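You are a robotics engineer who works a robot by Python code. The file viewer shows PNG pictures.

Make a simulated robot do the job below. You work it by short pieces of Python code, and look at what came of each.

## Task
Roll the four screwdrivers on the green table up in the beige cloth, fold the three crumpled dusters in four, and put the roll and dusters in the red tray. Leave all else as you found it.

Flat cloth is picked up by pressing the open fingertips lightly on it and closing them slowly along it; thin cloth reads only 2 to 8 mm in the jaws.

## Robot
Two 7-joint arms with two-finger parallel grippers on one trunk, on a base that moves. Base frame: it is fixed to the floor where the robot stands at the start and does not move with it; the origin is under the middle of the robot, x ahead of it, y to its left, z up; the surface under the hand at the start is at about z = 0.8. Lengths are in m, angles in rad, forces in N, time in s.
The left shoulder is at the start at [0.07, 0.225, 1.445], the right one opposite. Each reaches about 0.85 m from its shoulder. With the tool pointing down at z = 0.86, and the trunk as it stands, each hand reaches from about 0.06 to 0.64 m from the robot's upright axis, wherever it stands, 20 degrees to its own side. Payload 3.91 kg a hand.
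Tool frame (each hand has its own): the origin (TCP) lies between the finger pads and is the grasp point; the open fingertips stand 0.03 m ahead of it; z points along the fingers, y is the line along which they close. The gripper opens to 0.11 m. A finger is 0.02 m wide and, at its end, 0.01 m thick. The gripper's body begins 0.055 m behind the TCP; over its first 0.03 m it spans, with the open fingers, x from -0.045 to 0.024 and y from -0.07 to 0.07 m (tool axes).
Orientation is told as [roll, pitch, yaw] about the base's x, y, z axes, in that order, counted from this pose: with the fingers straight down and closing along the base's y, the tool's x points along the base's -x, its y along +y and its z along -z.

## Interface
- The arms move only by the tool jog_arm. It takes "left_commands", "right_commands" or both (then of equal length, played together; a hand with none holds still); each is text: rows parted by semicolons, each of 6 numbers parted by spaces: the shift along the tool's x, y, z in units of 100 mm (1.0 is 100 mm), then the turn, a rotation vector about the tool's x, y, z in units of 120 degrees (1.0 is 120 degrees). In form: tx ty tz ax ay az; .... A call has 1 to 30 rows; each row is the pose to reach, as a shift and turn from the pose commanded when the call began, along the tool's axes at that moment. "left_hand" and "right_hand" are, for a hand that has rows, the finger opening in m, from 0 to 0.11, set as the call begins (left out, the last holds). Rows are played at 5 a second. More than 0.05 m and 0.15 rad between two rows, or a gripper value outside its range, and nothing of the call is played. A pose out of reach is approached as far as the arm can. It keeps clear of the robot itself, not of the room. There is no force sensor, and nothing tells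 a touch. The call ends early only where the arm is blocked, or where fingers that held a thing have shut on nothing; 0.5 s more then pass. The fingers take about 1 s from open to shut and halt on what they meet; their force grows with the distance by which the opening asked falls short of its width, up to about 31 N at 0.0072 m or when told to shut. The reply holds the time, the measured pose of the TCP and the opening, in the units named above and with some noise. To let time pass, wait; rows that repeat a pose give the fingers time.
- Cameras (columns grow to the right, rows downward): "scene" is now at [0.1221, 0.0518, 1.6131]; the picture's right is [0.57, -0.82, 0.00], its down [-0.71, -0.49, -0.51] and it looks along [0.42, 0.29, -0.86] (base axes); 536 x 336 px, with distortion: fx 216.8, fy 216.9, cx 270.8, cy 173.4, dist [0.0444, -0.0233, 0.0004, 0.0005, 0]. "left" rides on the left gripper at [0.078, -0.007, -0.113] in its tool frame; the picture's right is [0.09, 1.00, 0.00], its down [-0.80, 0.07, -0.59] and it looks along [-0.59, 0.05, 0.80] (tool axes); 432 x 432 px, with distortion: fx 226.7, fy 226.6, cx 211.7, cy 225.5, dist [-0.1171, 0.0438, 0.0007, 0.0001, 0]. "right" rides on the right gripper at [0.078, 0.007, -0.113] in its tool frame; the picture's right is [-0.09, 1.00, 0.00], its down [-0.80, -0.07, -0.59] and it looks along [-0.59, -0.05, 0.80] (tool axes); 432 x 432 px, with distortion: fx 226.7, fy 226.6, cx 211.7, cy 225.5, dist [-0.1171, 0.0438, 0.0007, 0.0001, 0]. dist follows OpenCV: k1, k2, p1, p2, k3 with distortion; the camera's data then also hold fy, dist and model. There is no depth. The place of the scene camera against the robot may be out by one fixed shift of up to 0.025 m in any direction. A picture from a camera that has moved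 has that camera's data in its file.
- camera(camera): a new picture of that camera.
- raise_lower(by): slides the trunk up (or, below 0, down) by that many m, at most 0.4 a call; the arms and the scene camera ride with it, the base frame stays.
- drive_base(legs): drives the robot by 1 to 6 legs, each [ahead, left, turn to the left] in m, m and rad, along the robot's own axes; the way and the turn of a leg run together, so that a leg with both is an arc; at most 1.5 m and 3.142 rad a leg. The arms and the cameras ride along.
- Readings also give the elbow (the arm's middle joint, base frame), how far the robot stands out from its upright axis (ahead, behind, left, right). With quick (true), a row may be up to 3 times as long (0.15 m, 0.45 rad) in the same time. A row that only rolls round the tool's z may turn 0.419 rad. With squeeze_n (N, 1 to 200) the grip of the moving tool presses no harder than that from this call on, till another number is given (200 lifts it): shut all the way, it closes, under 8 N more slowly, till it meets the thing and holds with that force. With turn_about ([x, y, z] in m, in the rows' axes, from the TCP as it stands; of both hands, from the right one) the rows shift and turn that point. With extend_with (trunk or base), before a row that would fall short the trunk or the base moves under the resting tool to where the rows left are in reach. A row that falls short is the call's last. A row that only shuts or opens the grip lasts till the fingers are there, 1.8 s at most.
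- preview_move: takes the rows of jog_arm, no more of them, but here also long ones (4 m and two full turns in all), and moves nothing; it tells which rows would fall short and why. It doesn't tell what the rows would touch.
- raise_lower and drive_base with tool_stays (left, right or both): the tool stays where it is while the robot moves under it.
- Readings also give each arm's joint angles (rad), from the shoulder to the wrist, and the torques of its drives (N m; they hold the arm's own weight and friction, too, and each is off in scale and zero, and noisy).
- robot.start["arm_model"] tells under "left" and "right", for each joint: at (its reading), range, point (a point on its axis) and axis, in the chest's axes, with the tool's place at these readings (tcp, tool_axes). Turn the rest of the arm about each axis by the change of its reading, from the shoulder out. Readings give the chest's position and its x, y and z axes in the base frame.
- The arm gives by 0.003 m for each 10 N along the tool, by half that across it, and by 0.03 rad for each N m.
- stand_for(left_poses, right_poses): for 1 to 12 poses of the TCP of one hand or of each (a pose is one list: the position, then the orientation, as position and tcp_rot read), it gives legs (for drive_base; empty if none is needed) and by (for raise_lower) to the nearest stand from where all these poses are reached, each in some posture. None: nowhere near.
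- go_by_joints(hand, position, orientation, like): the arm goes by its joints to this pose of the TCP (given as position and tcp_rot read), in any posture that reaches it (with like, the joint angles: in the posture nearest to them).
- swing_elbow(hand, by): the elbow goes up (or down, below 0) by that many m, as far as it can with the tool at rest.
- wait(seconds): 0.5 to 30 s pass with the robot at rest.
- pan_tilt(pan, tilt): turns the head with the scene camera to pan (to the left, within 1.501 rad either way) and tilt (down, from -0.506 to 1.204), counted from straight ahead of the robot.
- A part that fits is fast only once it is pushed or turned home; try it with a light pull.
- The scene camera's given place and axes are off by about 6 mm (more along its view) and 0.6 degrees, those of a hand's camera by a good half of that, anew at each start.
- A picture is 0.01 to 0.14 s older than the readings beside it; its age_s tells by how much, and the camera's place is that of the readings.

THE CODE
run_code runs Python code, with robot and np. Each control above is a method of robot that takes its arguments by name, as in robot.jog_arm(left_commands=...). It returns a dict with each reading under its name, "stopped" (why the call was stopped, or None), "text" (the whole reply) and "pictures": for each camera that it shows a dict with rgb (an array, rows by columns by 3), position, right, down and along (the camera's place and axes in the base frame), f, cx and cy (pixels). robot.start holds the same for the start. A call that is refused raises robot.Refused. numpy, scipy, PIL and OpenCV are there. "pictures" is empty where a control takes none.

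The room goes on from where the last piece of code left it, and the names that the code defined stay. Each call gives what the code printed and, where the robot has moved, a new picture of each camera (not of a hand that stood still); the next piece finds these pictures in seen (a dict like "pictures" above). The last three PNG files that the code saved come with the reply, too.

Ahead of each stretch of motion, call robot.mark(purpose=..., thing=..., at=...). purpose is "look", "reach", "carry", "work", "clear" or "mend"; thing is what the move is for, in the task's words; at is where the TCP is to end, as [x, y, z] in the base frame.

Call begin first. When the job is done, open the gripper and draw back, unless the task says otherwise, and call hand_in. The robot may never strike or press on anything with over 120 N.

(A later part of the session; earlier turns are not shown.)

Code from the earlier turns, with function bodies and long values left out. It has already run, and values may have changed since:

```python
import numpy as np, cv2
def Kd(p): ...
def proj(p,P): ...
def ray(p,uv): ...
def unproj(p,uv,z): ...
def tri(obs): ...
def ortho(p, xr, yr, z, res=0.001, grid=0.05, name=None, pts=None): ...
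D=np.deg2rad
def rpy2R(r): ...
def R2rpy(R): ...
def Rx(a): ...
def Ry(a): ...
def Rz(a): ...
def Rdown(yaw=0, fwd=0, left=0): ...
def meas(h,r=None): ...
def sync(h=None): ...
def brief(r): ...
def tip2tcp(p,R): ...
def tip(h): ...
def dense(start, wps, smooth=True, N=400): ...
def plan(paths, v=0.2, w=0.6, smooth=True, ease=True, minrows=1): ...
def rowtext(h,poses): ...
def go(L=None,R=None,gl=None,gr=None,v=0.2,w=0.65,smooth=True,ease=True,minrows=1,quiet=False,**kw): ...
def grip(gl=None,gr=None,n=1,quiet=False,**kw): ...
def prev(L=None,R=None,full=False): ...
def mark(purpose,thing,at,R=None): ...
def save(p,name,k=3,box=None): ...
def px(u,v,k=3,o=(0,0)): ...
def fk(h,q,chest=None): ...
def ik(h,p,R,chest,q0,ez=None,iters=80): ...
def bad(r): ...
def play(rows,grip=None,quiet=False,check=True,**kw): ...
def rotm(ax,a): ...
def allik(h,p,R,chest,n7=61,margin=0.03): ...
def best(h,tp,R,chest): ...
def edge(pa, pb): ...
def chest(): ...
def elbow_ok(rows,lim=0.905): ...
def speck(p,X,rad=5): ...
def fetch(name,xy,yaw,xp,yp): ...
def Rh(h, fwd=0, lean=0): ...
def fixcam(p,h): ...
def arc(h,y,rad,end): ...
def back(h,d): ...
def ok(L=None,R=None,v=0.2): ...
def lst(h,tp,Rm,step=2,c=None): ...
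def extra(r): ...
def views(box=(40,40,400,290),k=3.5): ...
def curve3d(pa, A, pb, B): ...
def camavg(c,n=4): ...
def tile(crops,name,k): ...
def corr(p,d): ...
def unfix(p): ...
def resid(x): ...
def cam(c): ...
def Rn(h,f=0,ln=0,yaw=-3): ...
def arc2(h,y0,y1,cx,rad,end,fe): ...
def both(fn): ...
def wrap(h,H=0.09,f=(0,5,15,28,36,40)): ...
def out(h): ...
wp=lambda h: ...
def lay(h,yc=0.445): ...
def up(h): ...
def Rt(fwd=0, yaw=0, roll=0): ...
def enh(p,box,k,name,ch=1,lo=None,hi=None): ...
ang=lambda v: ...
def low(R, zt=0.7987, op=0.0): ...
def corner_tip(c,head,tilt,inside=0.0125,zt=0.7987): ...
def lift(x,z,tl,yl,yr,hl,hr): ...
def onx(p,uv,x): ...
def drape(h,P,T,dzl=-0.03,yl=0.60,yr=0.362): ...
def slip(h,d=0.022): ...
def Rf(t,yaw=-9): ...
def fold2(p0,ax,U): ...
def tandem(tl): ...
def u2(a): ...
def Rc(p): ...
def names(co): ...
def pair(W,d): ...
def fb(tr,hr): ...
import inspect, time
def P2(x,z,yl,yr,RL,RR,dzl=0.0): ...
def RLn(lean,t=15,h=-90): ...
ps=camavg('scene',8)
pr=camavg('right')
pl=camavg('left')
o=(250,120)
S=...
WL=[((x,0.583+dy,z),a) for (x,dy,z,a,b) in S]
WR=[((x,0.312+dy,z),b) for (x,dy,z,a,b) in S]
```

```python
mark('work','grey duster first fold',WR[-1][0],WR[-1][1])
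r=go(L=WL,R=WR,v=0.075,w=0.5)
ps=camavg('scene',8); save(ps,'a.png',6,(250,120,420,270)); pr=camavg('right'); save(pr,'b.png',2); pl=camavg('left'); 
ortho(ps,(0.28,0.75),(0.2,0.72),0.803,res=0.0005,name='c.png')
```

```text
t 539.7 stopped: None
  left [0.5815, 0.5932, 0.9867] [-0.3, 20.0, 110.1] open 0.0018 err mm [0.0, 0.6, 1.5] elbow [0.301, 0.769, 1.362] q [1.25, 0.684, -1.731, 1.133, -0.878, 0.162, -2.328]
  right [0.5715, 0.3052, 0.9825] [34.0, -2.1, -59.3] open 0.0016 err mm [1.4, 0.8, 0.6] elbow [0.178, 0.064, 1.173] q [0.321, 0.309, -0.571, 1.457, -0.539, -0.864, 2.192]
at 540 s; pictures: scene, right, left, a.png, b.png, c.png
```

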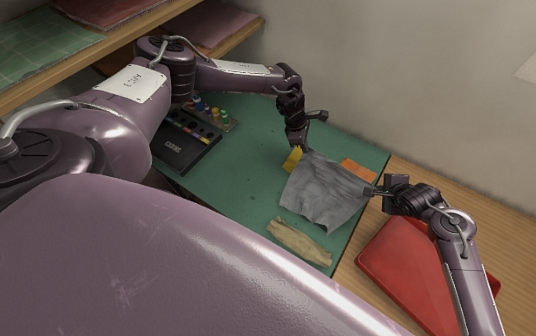

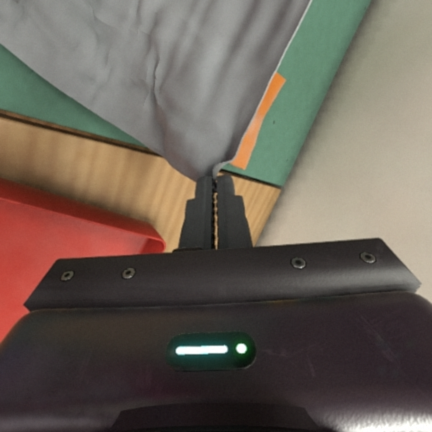

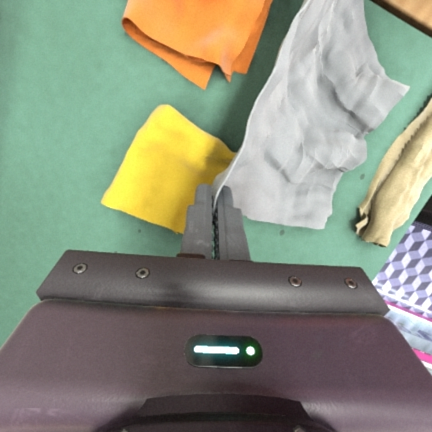

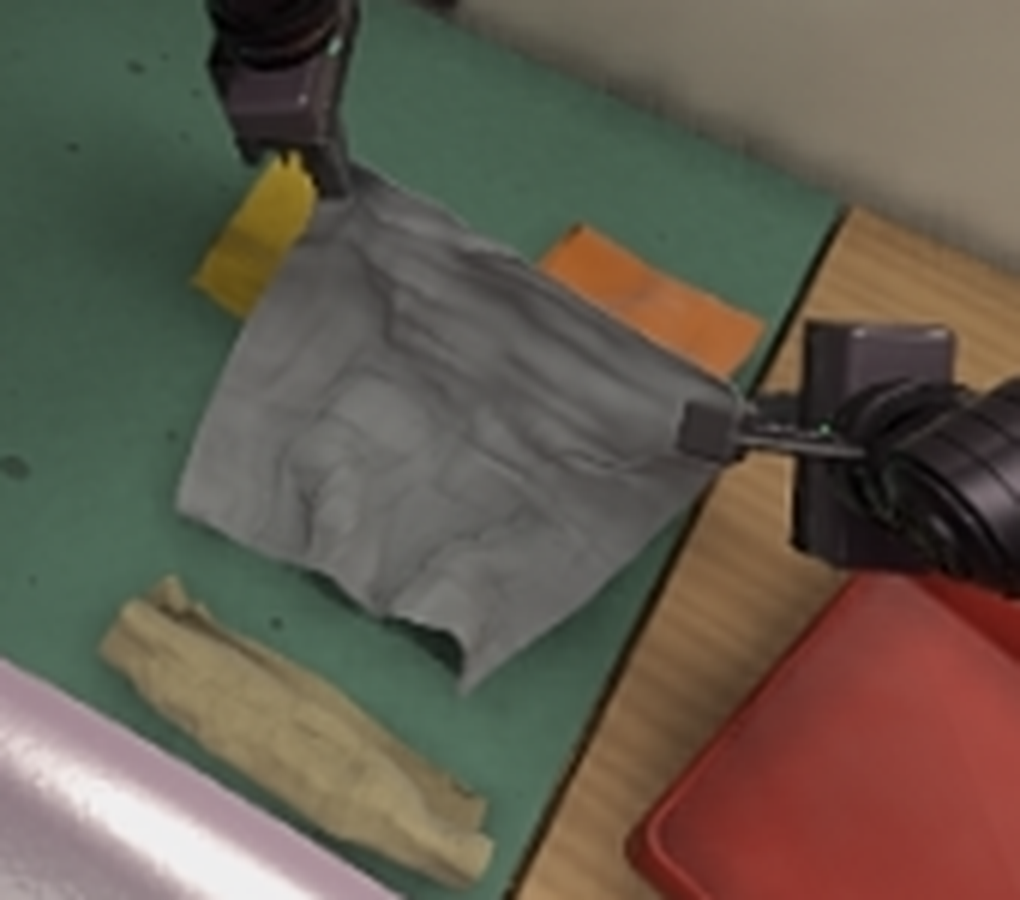

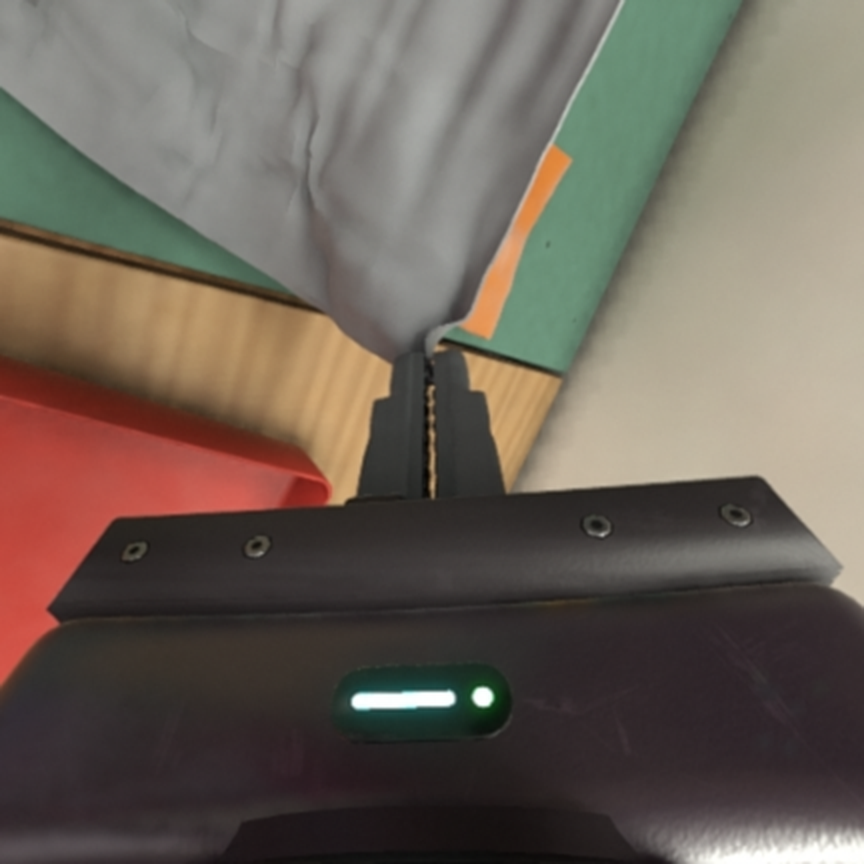

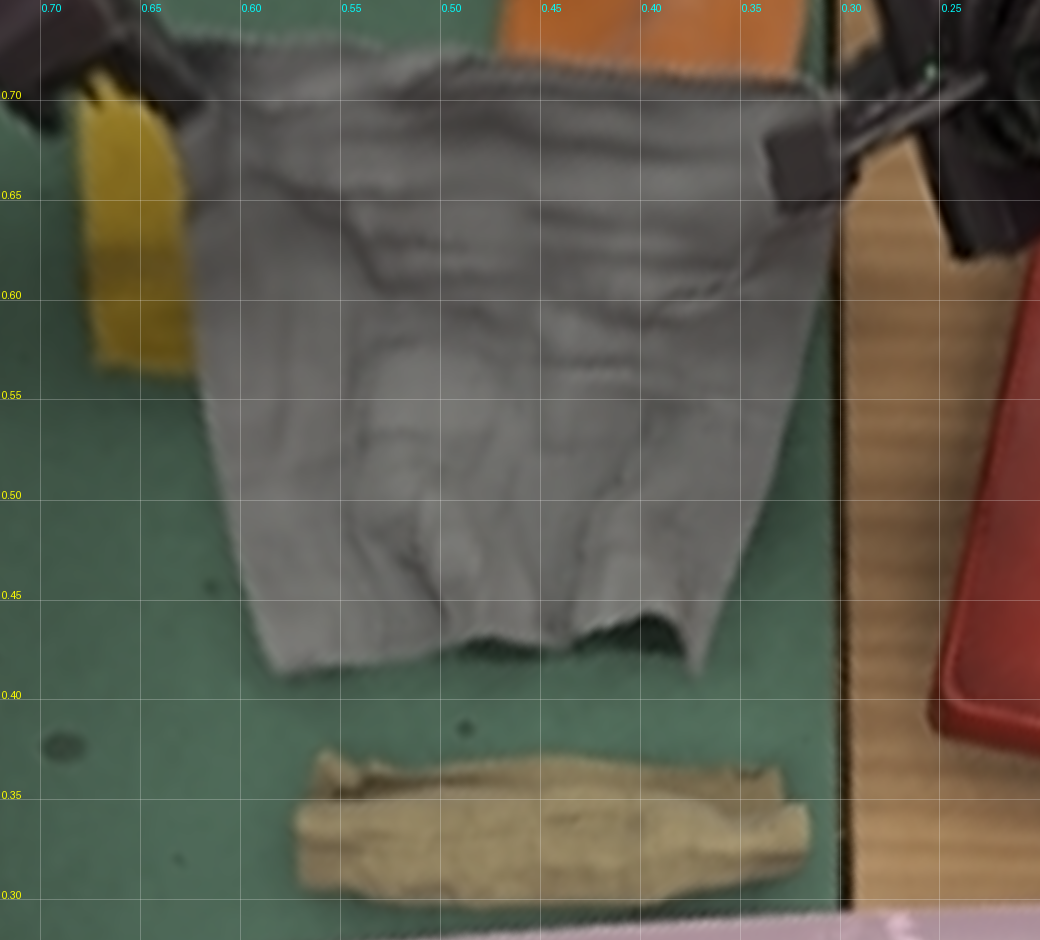

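```python
print(unproj(pl,[px(323,229,1),px(410,87,1)],0.802).round(3))
RLe=RLn(8,6,-75); RRe=Rt(9,25,-268)
WL=[((0.558,0.583,0.94),RLn(8,16,-72)),((0.50,0.578,0.91),RLn(8,12,-74)),((0.455,0.57,0.868),RLn(8,8,-75)),((0.432,0.564,0.83),RLe)]
WR=[((0.558,0.322,0.94),Rt(30,27,-266)),((0.50,0.342,0.91),Rt(22,26,-267)),((0.455,0.363,0.872),Rt(14,25,-268)),((0.432,0.376,0.84),RRe)]
print(ok(L=WL,R=WR))
```

```text
[[0.395 0.579 0.802]
 [0.39  0.356 0.802]]
OK
at 540 s; pictures: scene
```

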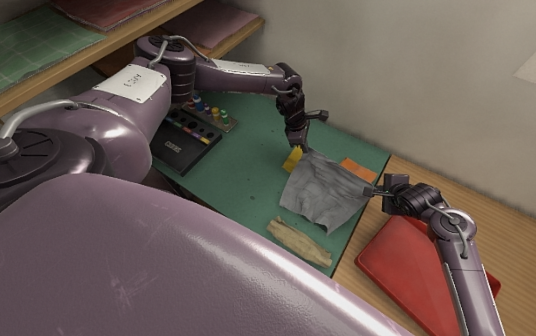

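```python
mark('work','grey duster first fold',WR[-1][0],WR[-1][1])
r=go(L=WL,R=WR,v=0.08,w=0.5)
ps=camavg('scene',8); save(ps,'a.png',6,(250,120,420,270)); pr=camavg('right'); save(pr,'b.png',2); pl=camavg('left'); save(pl,'c.png',2)
```

```text
t 543.7 stopped: None
  left [0.4276, 0.5669, 0.8597] [-7.9, 7.9, 104.4] open 0.0018 err mm [0.6, -0.1, 0.3] elbow [0.263, 0.781, 1.3061] q [0.984, 0.733, -1.876, 1.471, -0.606, -0.379, -2.29]
  right [0.4294, 0.3751, 0.8692] [9.1, -0.5, -62.6] open 0.0016 err mm [1.7, 1.1, -0.4] elbow [0.151, 0.127, 1.153] q [0.222, 0.105, -0.742, 1.278, -0.469, -1.176, 2.283]
at 544 s; pictures: scene, right, left, a.png, b.png, c.png
```

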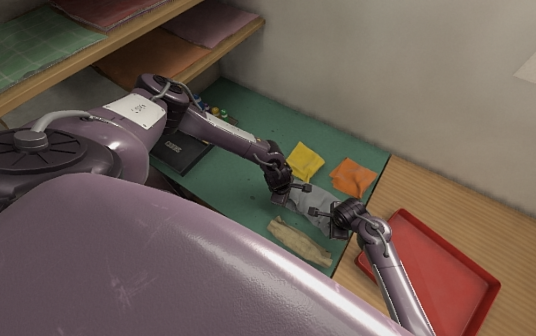

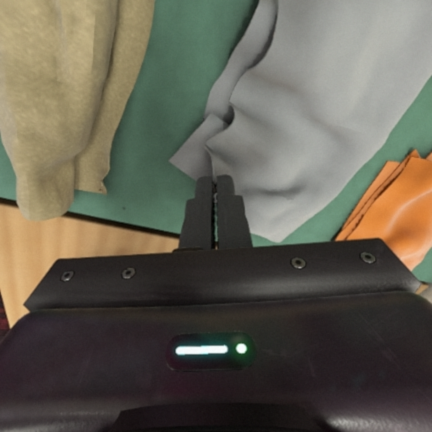

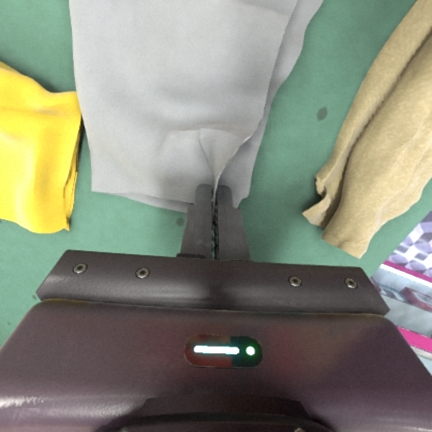

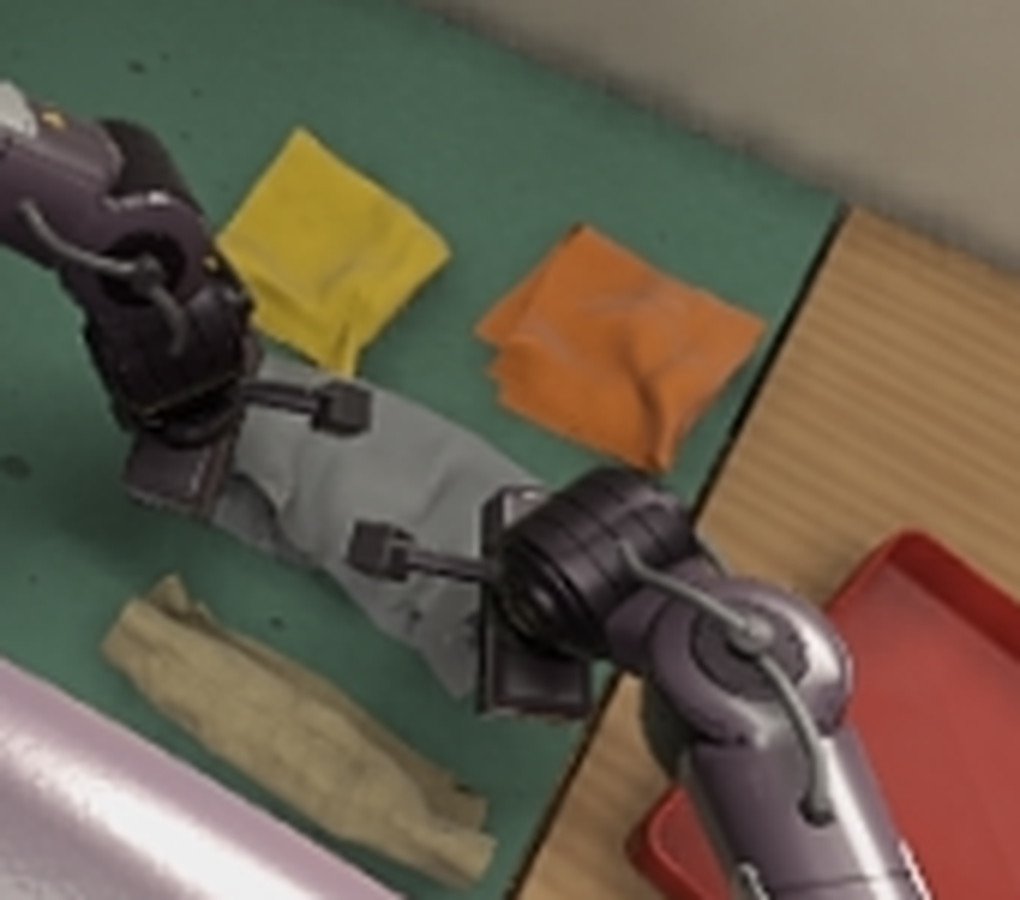

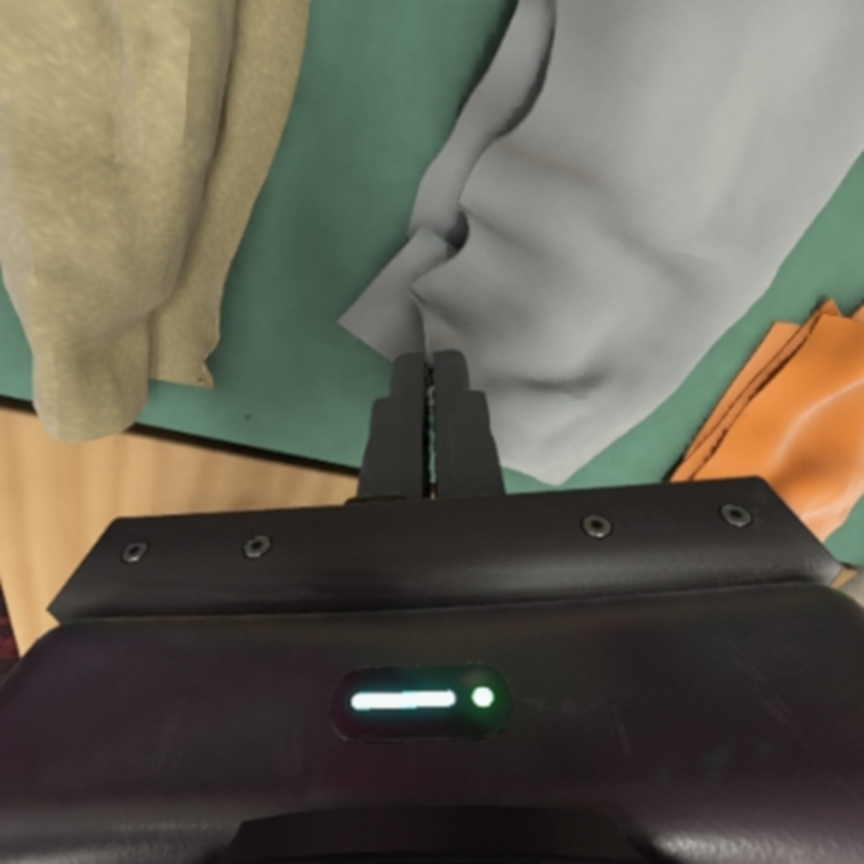

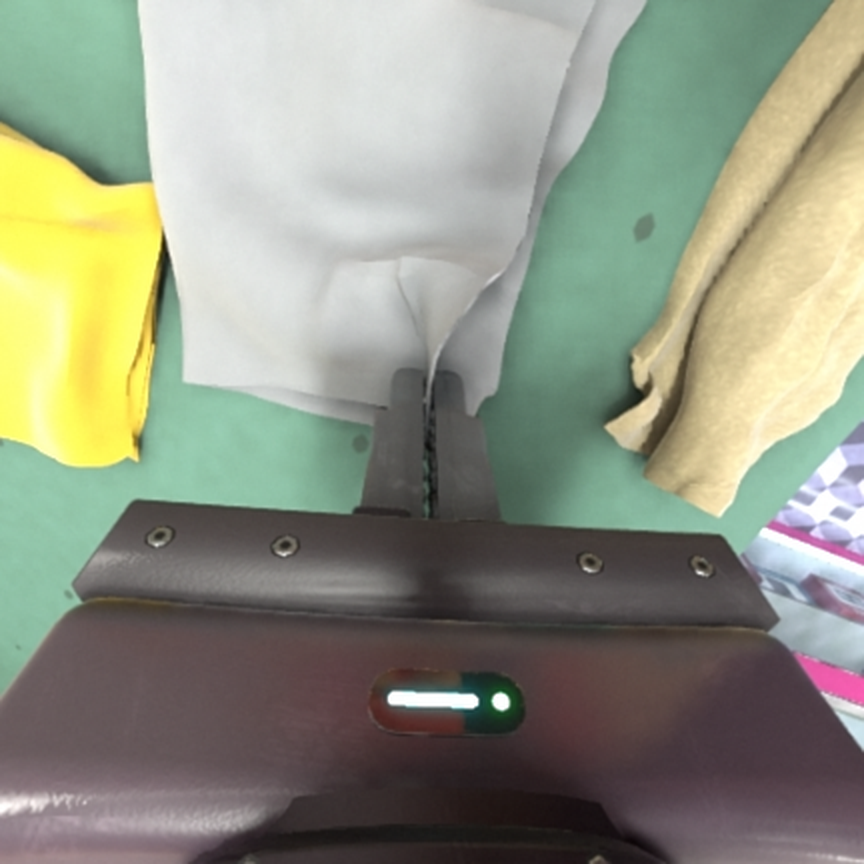

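```python
print('BR',unproj(pr,[px(338,322,2),px(410,236,2),px(390,360,2)],0.802).round(3), 'FR',unproj(pr,[px(557,486,2)],0.81).round(3))
print('BL edge',unproj(pl,[px(498,392,2),px(478,413,2),px(372,425,2),px(290,408,2),px(510,320,2)],0.802).round(3),'FL',unproj(pl,[px(184,381,2)],0.81).round(3))
ortho(pl,(0.34,0.6),(0.42,0.66),0.802,res=0.0003,grid=0.02,name='a.png')
ortho(pr,(0.34,0.6),(0.27,0.51),0.802,res=0.0003,grid=0.02,name='b.png')
```

```text
BR [[0.402 0.374 0.802]
 [0.417 0.413 0.802]
 [0.427 0.365 0.802]] FR [[0.532 0.329 0.81 ]]
BL edge [[0.404 0.563 0.802]
 [0.408 0.575 0.802]
 [0.449 0.599 0.802]
 [0.486 0.606 0.802]
 [0.412 0.534 0.802]] FL [[0.533 0.608 0.81 ]]
at 544 s; pictures: a.png, b.png
```

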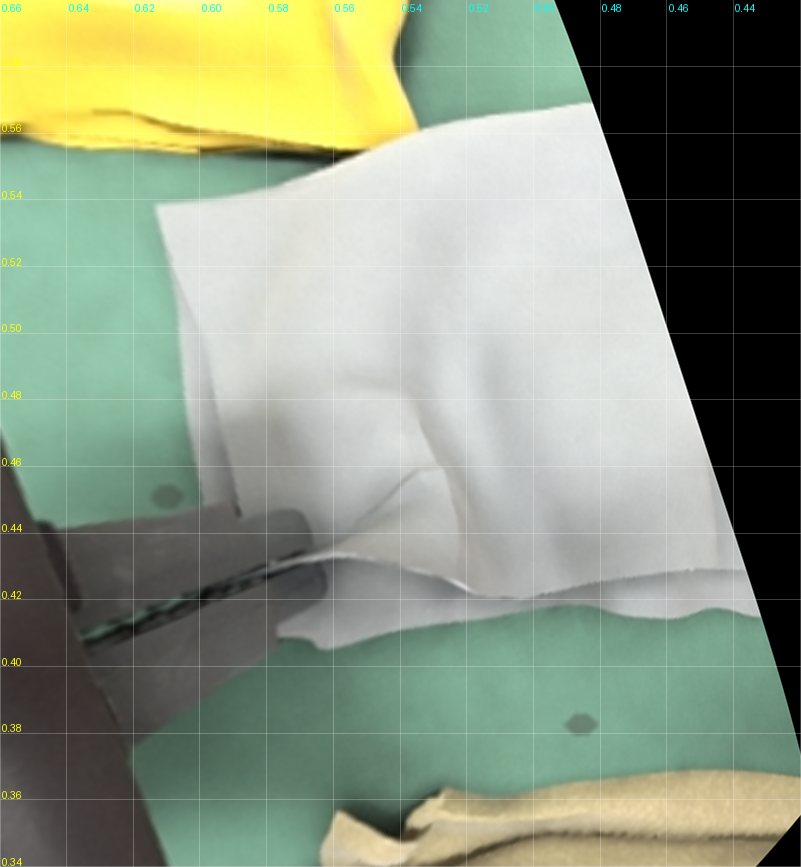

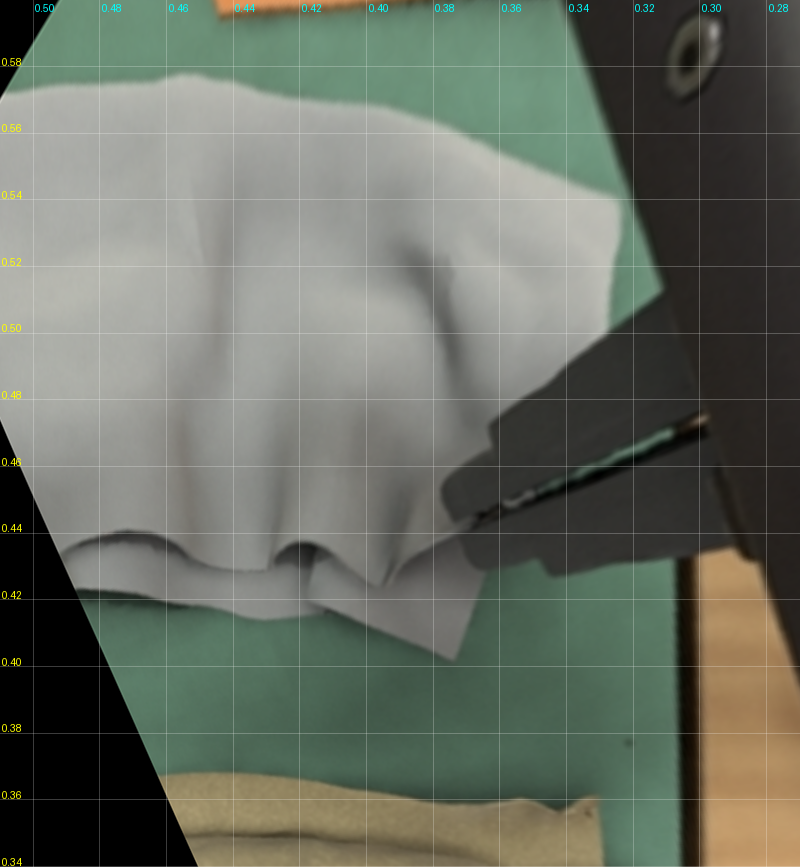

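```python
RLe=Rt(7,15,-90); RRe=Rt(7,25,-270); z0=0.7993+0.011*np.sin(D(7))
a=go(L=[((0.434,0.566,z0),RLe)],R=[((0.432,0.386,z0),RRe)],v=0.05)
mark('work','grey duster lower edge',(0.428,0.342,z0),RRe)
r=go(L=[((0.433,0.597,z0),RLe)],R=[((0.428,0.340,z0),RRe)],v=0.04)
pr=camavg('right'); save(pr,'b.png',2); pl=camavg('left'); save(pl,'c.png',2); ps=camavg('scene',8); save(ps,'a.png',6,(250,120,420,270))
```

```text
t 545.2 stopped: None
  left [0.4305, 0.5645, 0.8329] [-7.6, 0.0, 105.4] open 0.0018 err mm [0.0, -0.6, 2.5] elbow [0.281, 0.742, 1.287] q [0.958, 0.574, -1.881, 1.295, -0.717, -0.428, -2.231]
  right [0.4314, 0.3841, 0.8348] [7.4, -0.1, -64.7] open 0.0016 err mm [2.7, -0.4, 4.4] elbow [0.17, 0.146, 1.159] q [0.29, 0.042, -0.792, 1.07, -0.412, -1.087, 2.293]
t 546.9 stopped: None
  left [0.4302, 0.5937, 0.833] [-7.2, 0.4, 105.2] open 0.0018 err mm [0.7, -2.4, 2.6] elbow [0.273, 0.76, 1.294] q [0.969, 0.642, -1.895, 1.314, -0.686, -0.389, -2.276]
  right [0.4277, 0.3426, 0.8336] [7.7, 0.3, -64.6] open 0.0016 err mm [3.0, 4.1, 3.2] elbow [0.151, 0.118, 1.154] q [0.222, 0.134, -0.719, 1.18, -0.466, -1.079, 2.272]
at 547 s; pictures: scene, right, left, b.png, c.png, a.png
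```

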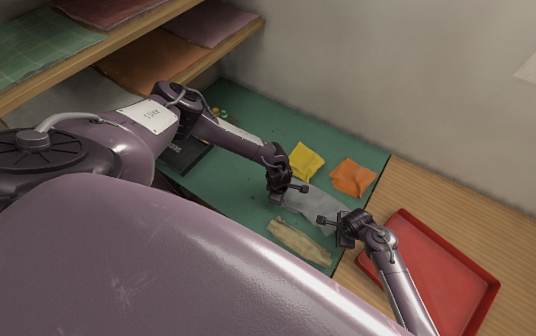

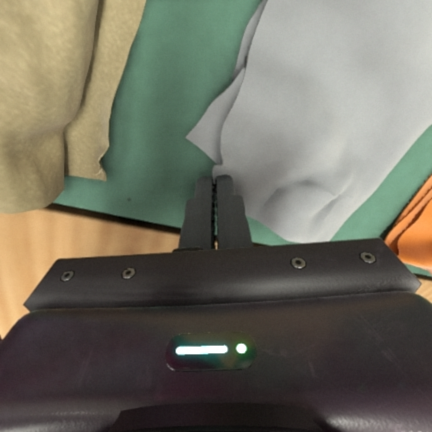

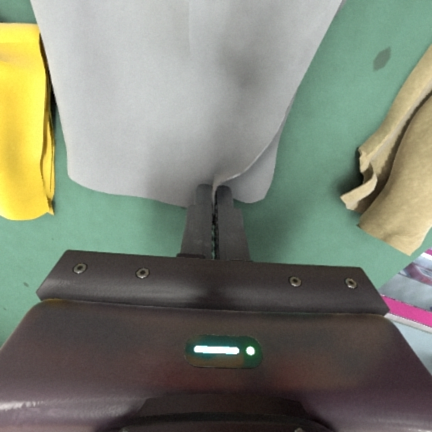

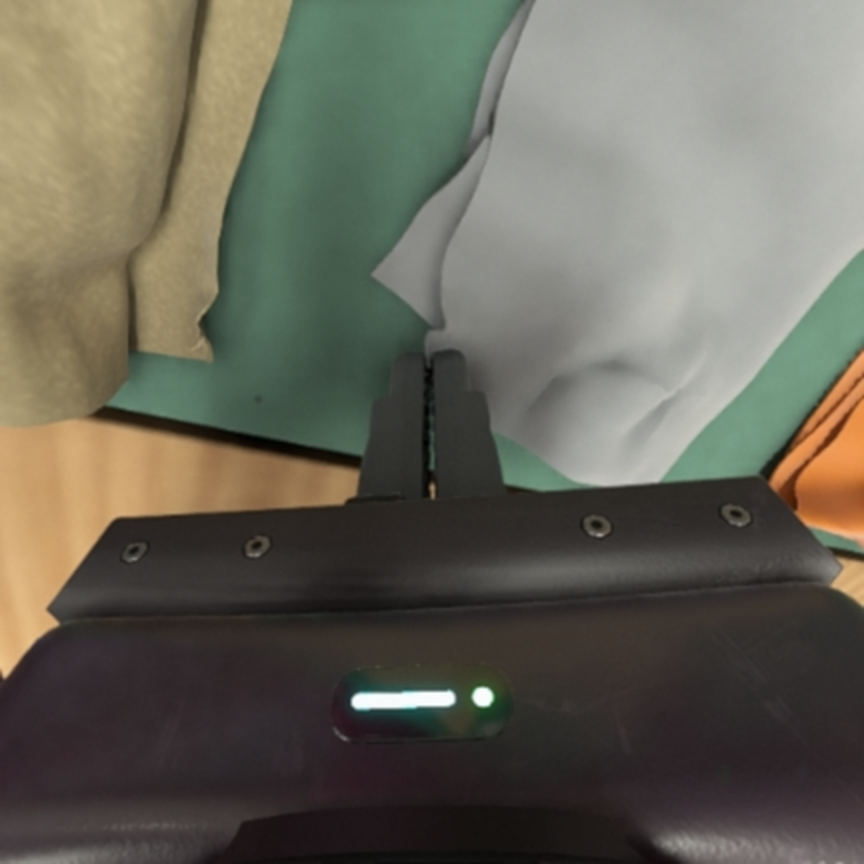

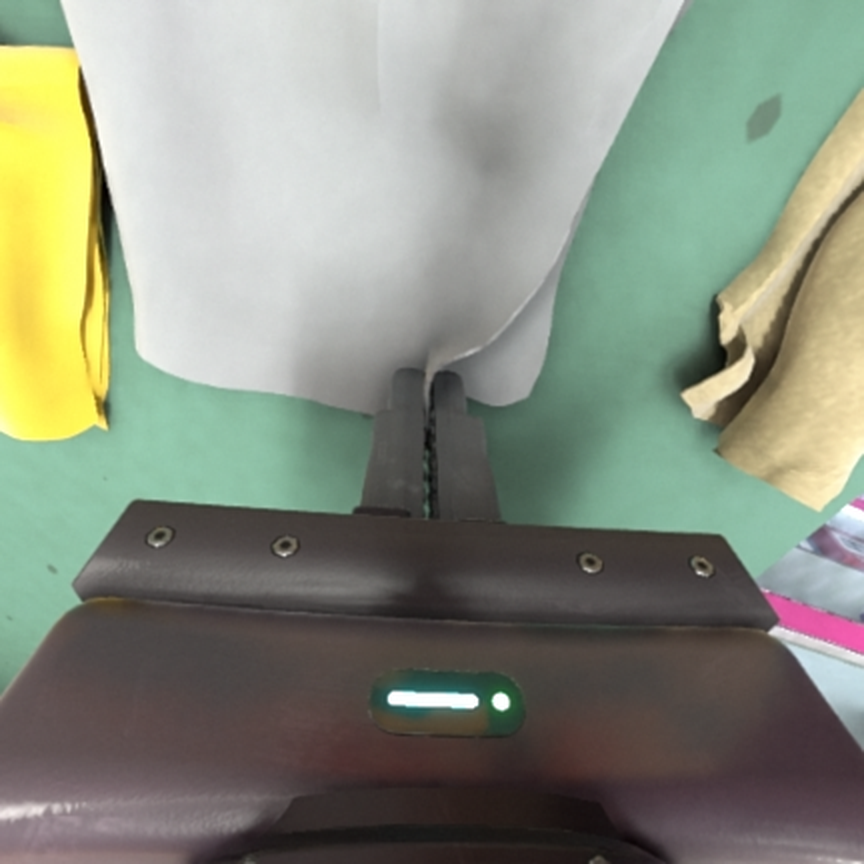

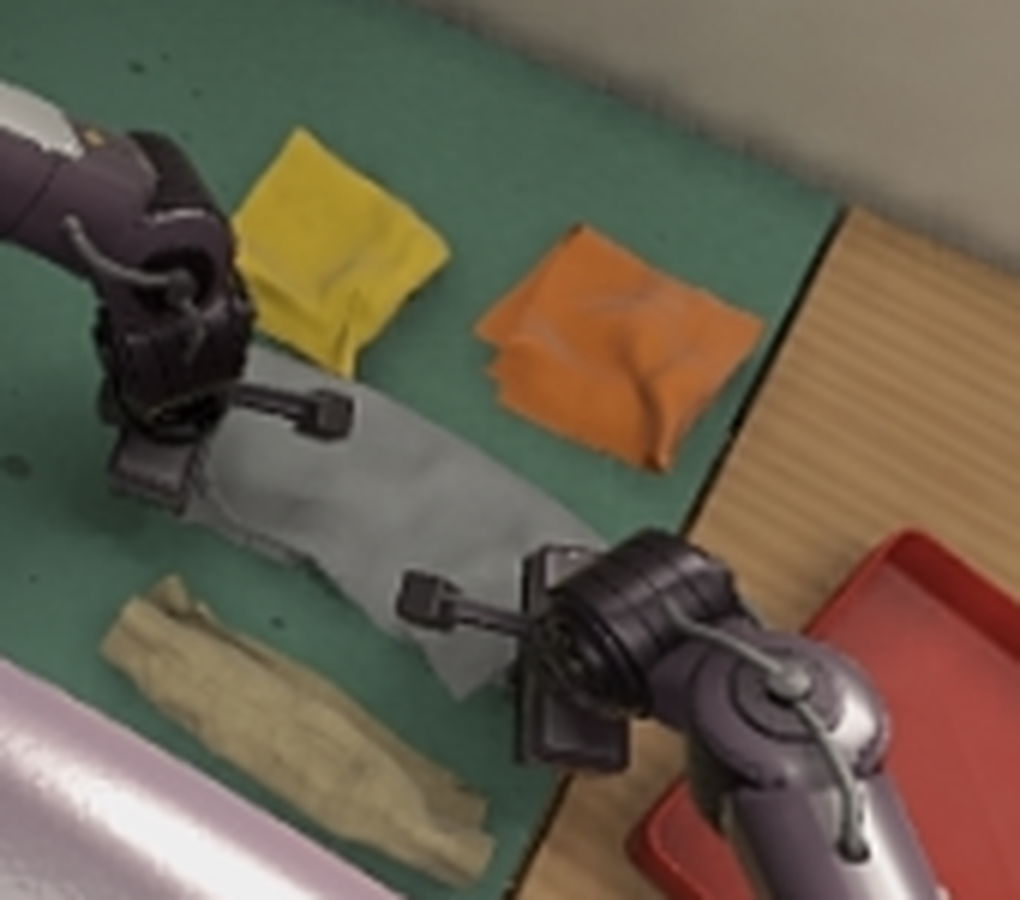

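```python
print('BR',unproj(pr,[px(371,275,2),px(430,326,2),px(420,210,2)],0.802).round(3))
print('BL',unproj(pl,[px(530,398,2),px(495,406,2),px(547,345,2),px(372,415,2)],0.802).round(3),'FL',unproj(pl,[px(138,355,2)],0.81).round(3))
enh(pl,(170,120,310,230),7,'a.png')
```

```text
BR [[0.402 0.371 0.802]
 [0.425 0.362 0.802]
 [0.41  0.393 0.802]]
BL [[0.399 0.582 0.802]
 [0.409 0.59  0.802]
 [0.403 0.562 0.802]
 [0.449 0.612 0.802]] FL [[0.537 0.618 0.81 ]]
at 547 s; pictures: a.png
```

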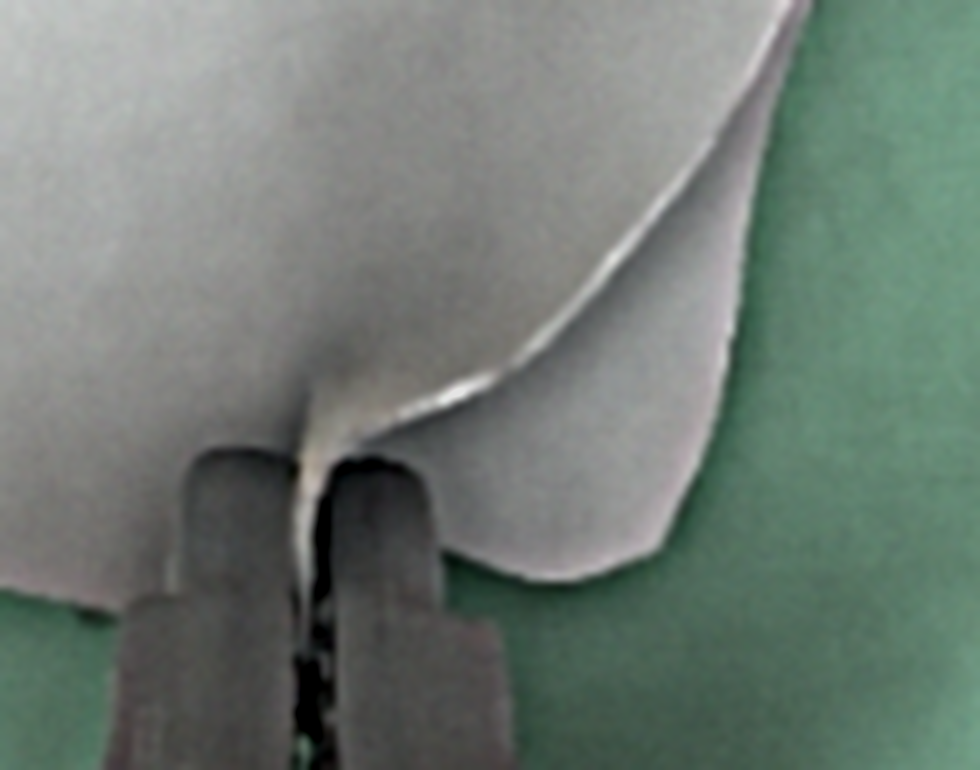

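```python
t=23; RLe=Rt(t,10,-90); RRe=Rt(t,15,-270); z0=0.7996+0.011*np.sin(D(t)); k=0.011*np.cos(D(t))
cL0=np.array([0.415,0.566,z0])+k*u2(10); cL1=np.array([0.416,0.598,z0])+k*u2(10)
cR0=np.array([0.416,0.380,z0])+k*u2(15); cR1=np.array([0.418,0.337,z0])+k*u2(15)
WL=[(tip('left')+[-0.002,-0.008,0.016],Rt(13,13,-90)),(cL0+[0,0.003,0.014],RLe),(cL0,RLe)]
WR=[(tip('right')+[-0.001,0.012,0.02],Rt(13,21,-270)),(cR0+[0,-0.003,0.02],RRe),(cR0,RRe)]
print(ok(L=WL+[(cL1,RLe)],R=WR+[(cR1,RRe)]))
mark('mend','grey duster lower edge',cR1,RRe)
a=go(L=WL,R=WR,v=0.06,w=0.4)
r=go(L=[(cL1,RLe)],R=[(cR1,RRe)],v=0.035)
pr=camavg('right'); save(pr,'b.png',2); pl=camavg('left'); save(pl,'c.png',2); ps=camavg('scene',8); save(ps,'a.png',6,(250,120,420,270))
```

```text
OK
t 548.8 stopped: None
  left [0.4141, 0.5653, 0.8335] [-23.4, 0.0, 100.2] open 0.0018 err mm [0.7, -0.4, 2.0] elbow [0.266, 0.762, 1.288] q [0.941, 0.649, -2.047, 1.489, -0.33, -0.733, -2.386]
  right [0.4164, 0.38, 0.834] [23.6, 0.0, -74.9] open 0.0016 err mm [1.9, 0.4, 2.5] elbow [0.141, 0.097, 1.154] q [0.206, 0.218, -1.065, 1.279, 0.026, -0.904, 2.381]
t 550.9 stopped: None
  left [0.4146, 0.5927, 0.8336] [-23.2, 0.5, 99.9] open 0.0018 err mm [0.2, -5.0, 2.1] elbow [0.259, 0.778, 1.298] q [0.962, 0.716, -2.084, 1.503, -0.276, -0.681, -2.428]
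  right [0.4184, 0.3366, 0.8324] [23.6, 0.1, -74.9] open 0.0016 err mm [1.9, 0.0, 0.9] elbow [0.13, 0.067, 1.158] q [0.171, 0.319, -1.005, 1.354, -0.04, -0.873, 2.396]
at 551 s; pictures: scene, right, left, b.png, c.png, a.png
```

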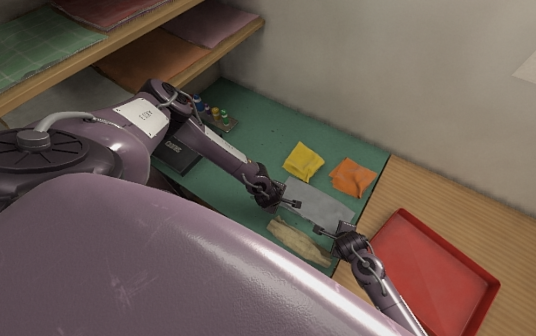

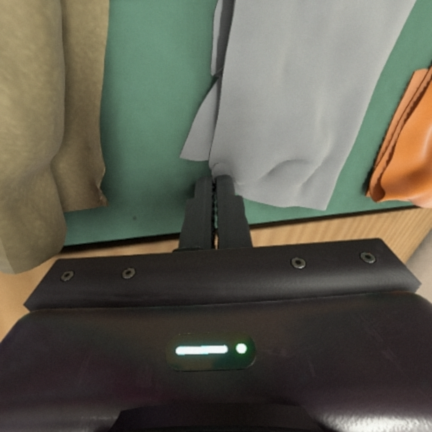

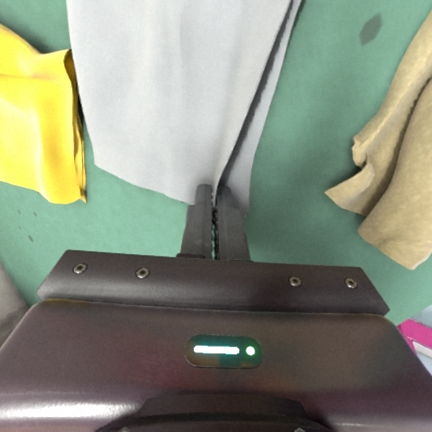

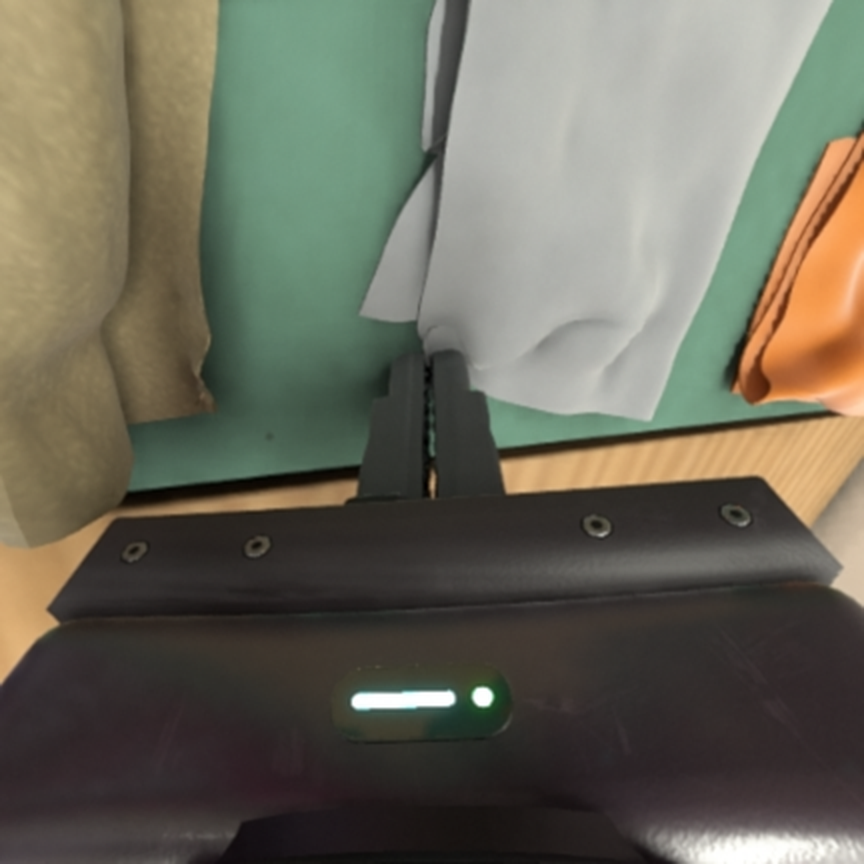

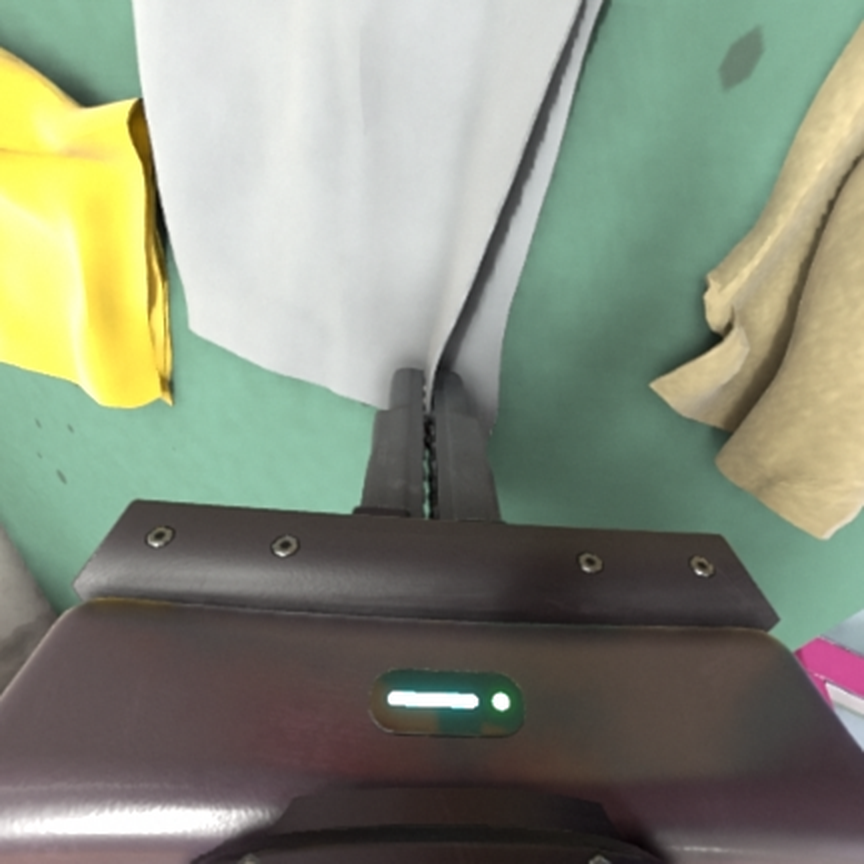

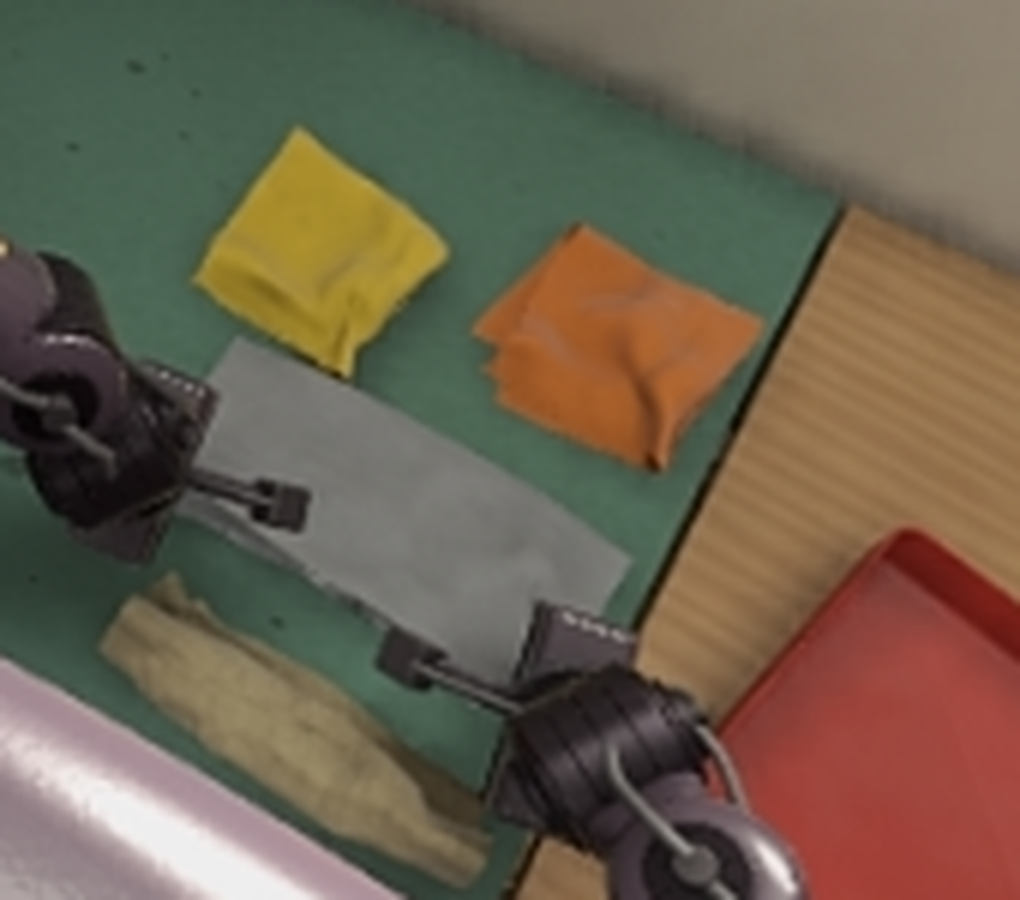

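```python
print('BR',unproj(pr,[px(360,315,2),px(415,321,2),px(398,215,2),px(432,158,2)],0.802).round(3),'FR',unproj(pr,[px(650,420,2)],0.808).round(3))
print('BL',unproj(pl,[px(496,430,2),px(503,340,2),px(378,408,2)],0.802).round(3),'FL',unproj(pl,[px(190,330,2)],0.808).round(3))
enh(pr,(160,50,290,220),6,'a.png')
```

```text
BR [[0.404 0.36  0.802]
 [0.422 0.359 0.802]
 [0.412 0.389 0.802]
 [0.42  0.405 0.802]] FR [[0.548 0.319 0.808]]
BL [[0.398 0.599 0.802]
 [0.408 0.566 0.802]
 [0.444 0.613 0.802]] FL [[0.535 0.614 0.808]]
at 551 s; pictures: a.png
```

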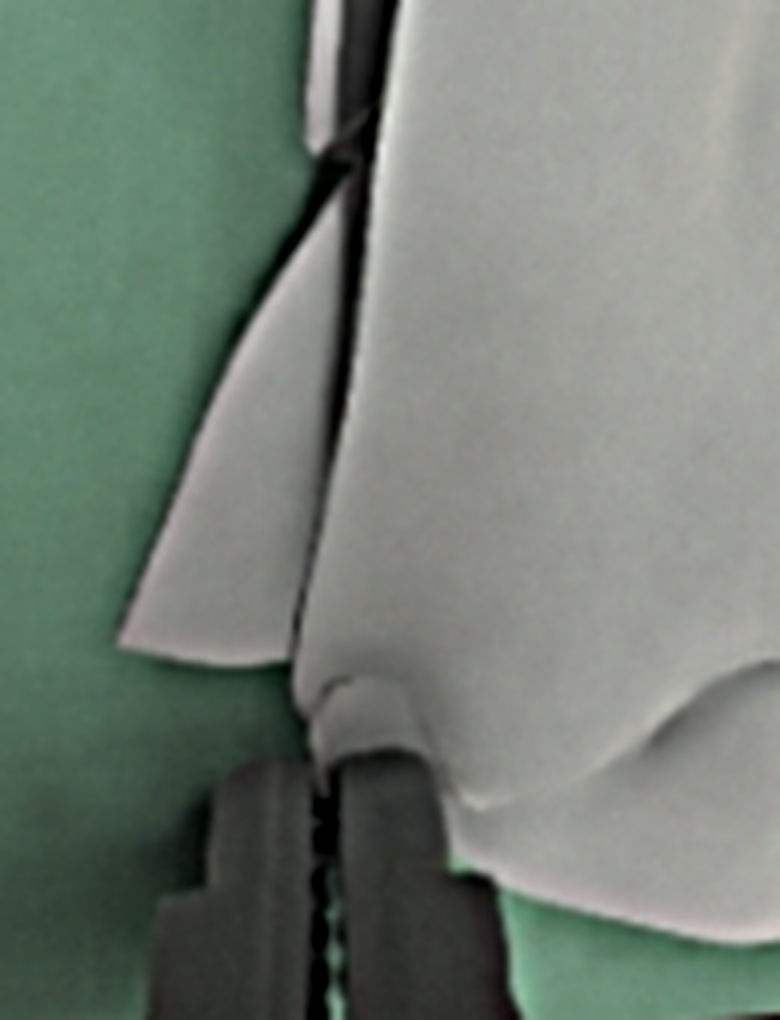

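```python
RLe=Rt(10,-5,-75); RRe=Rt(10,28,-270)
WL=[(tip('left')+[-0.004,0,0.009],Rt(18,5,-85)),((0.410,0.595,0.810),RLe)]
WR=[(tip('right')+[-0.003,0.008,0.012],Rt(18,20,-270)),((0.412,0.366,0.811),RRe)]
print(ok(L=WL,R=WR))
mark('work','grey duster first fold',WR[-1][0],RRe)
r=go(L=WL,R=WR,v=0.05,w=0.4,quiet=True)
r=grip(gl=0.018,gr=0.016,n=1)
pr=camavg('right'); save(pr,'b.png',2); pl=camavg('left'); save(pl,'c.png',2)
```

```text
OK
t 553.8 stopped: None
  left [0.4063, 0.5948, 0.8396] [-9.7, 2.8, 100.1] open 0.0179 err mm [1.5, -0.7, 0.1] elbow [0.263, 0.782, 1.308] q [0.998, 0.733, -1.993, 1.47, -0.55, -0.435, -2.346]
  right [0.4094, 0.364, 0.8403] [10.4, 0.1, -61.7] open 0.0156 err mm [2.0, 0.4, -0.2] elbow [0.148, 0.106, 1.154] q [0.22, 0.182, -0.841, 1.262, -0.456, -1.052, 2.346]
at 554 s; pictures: scene, right, left, b.png, c.png
```

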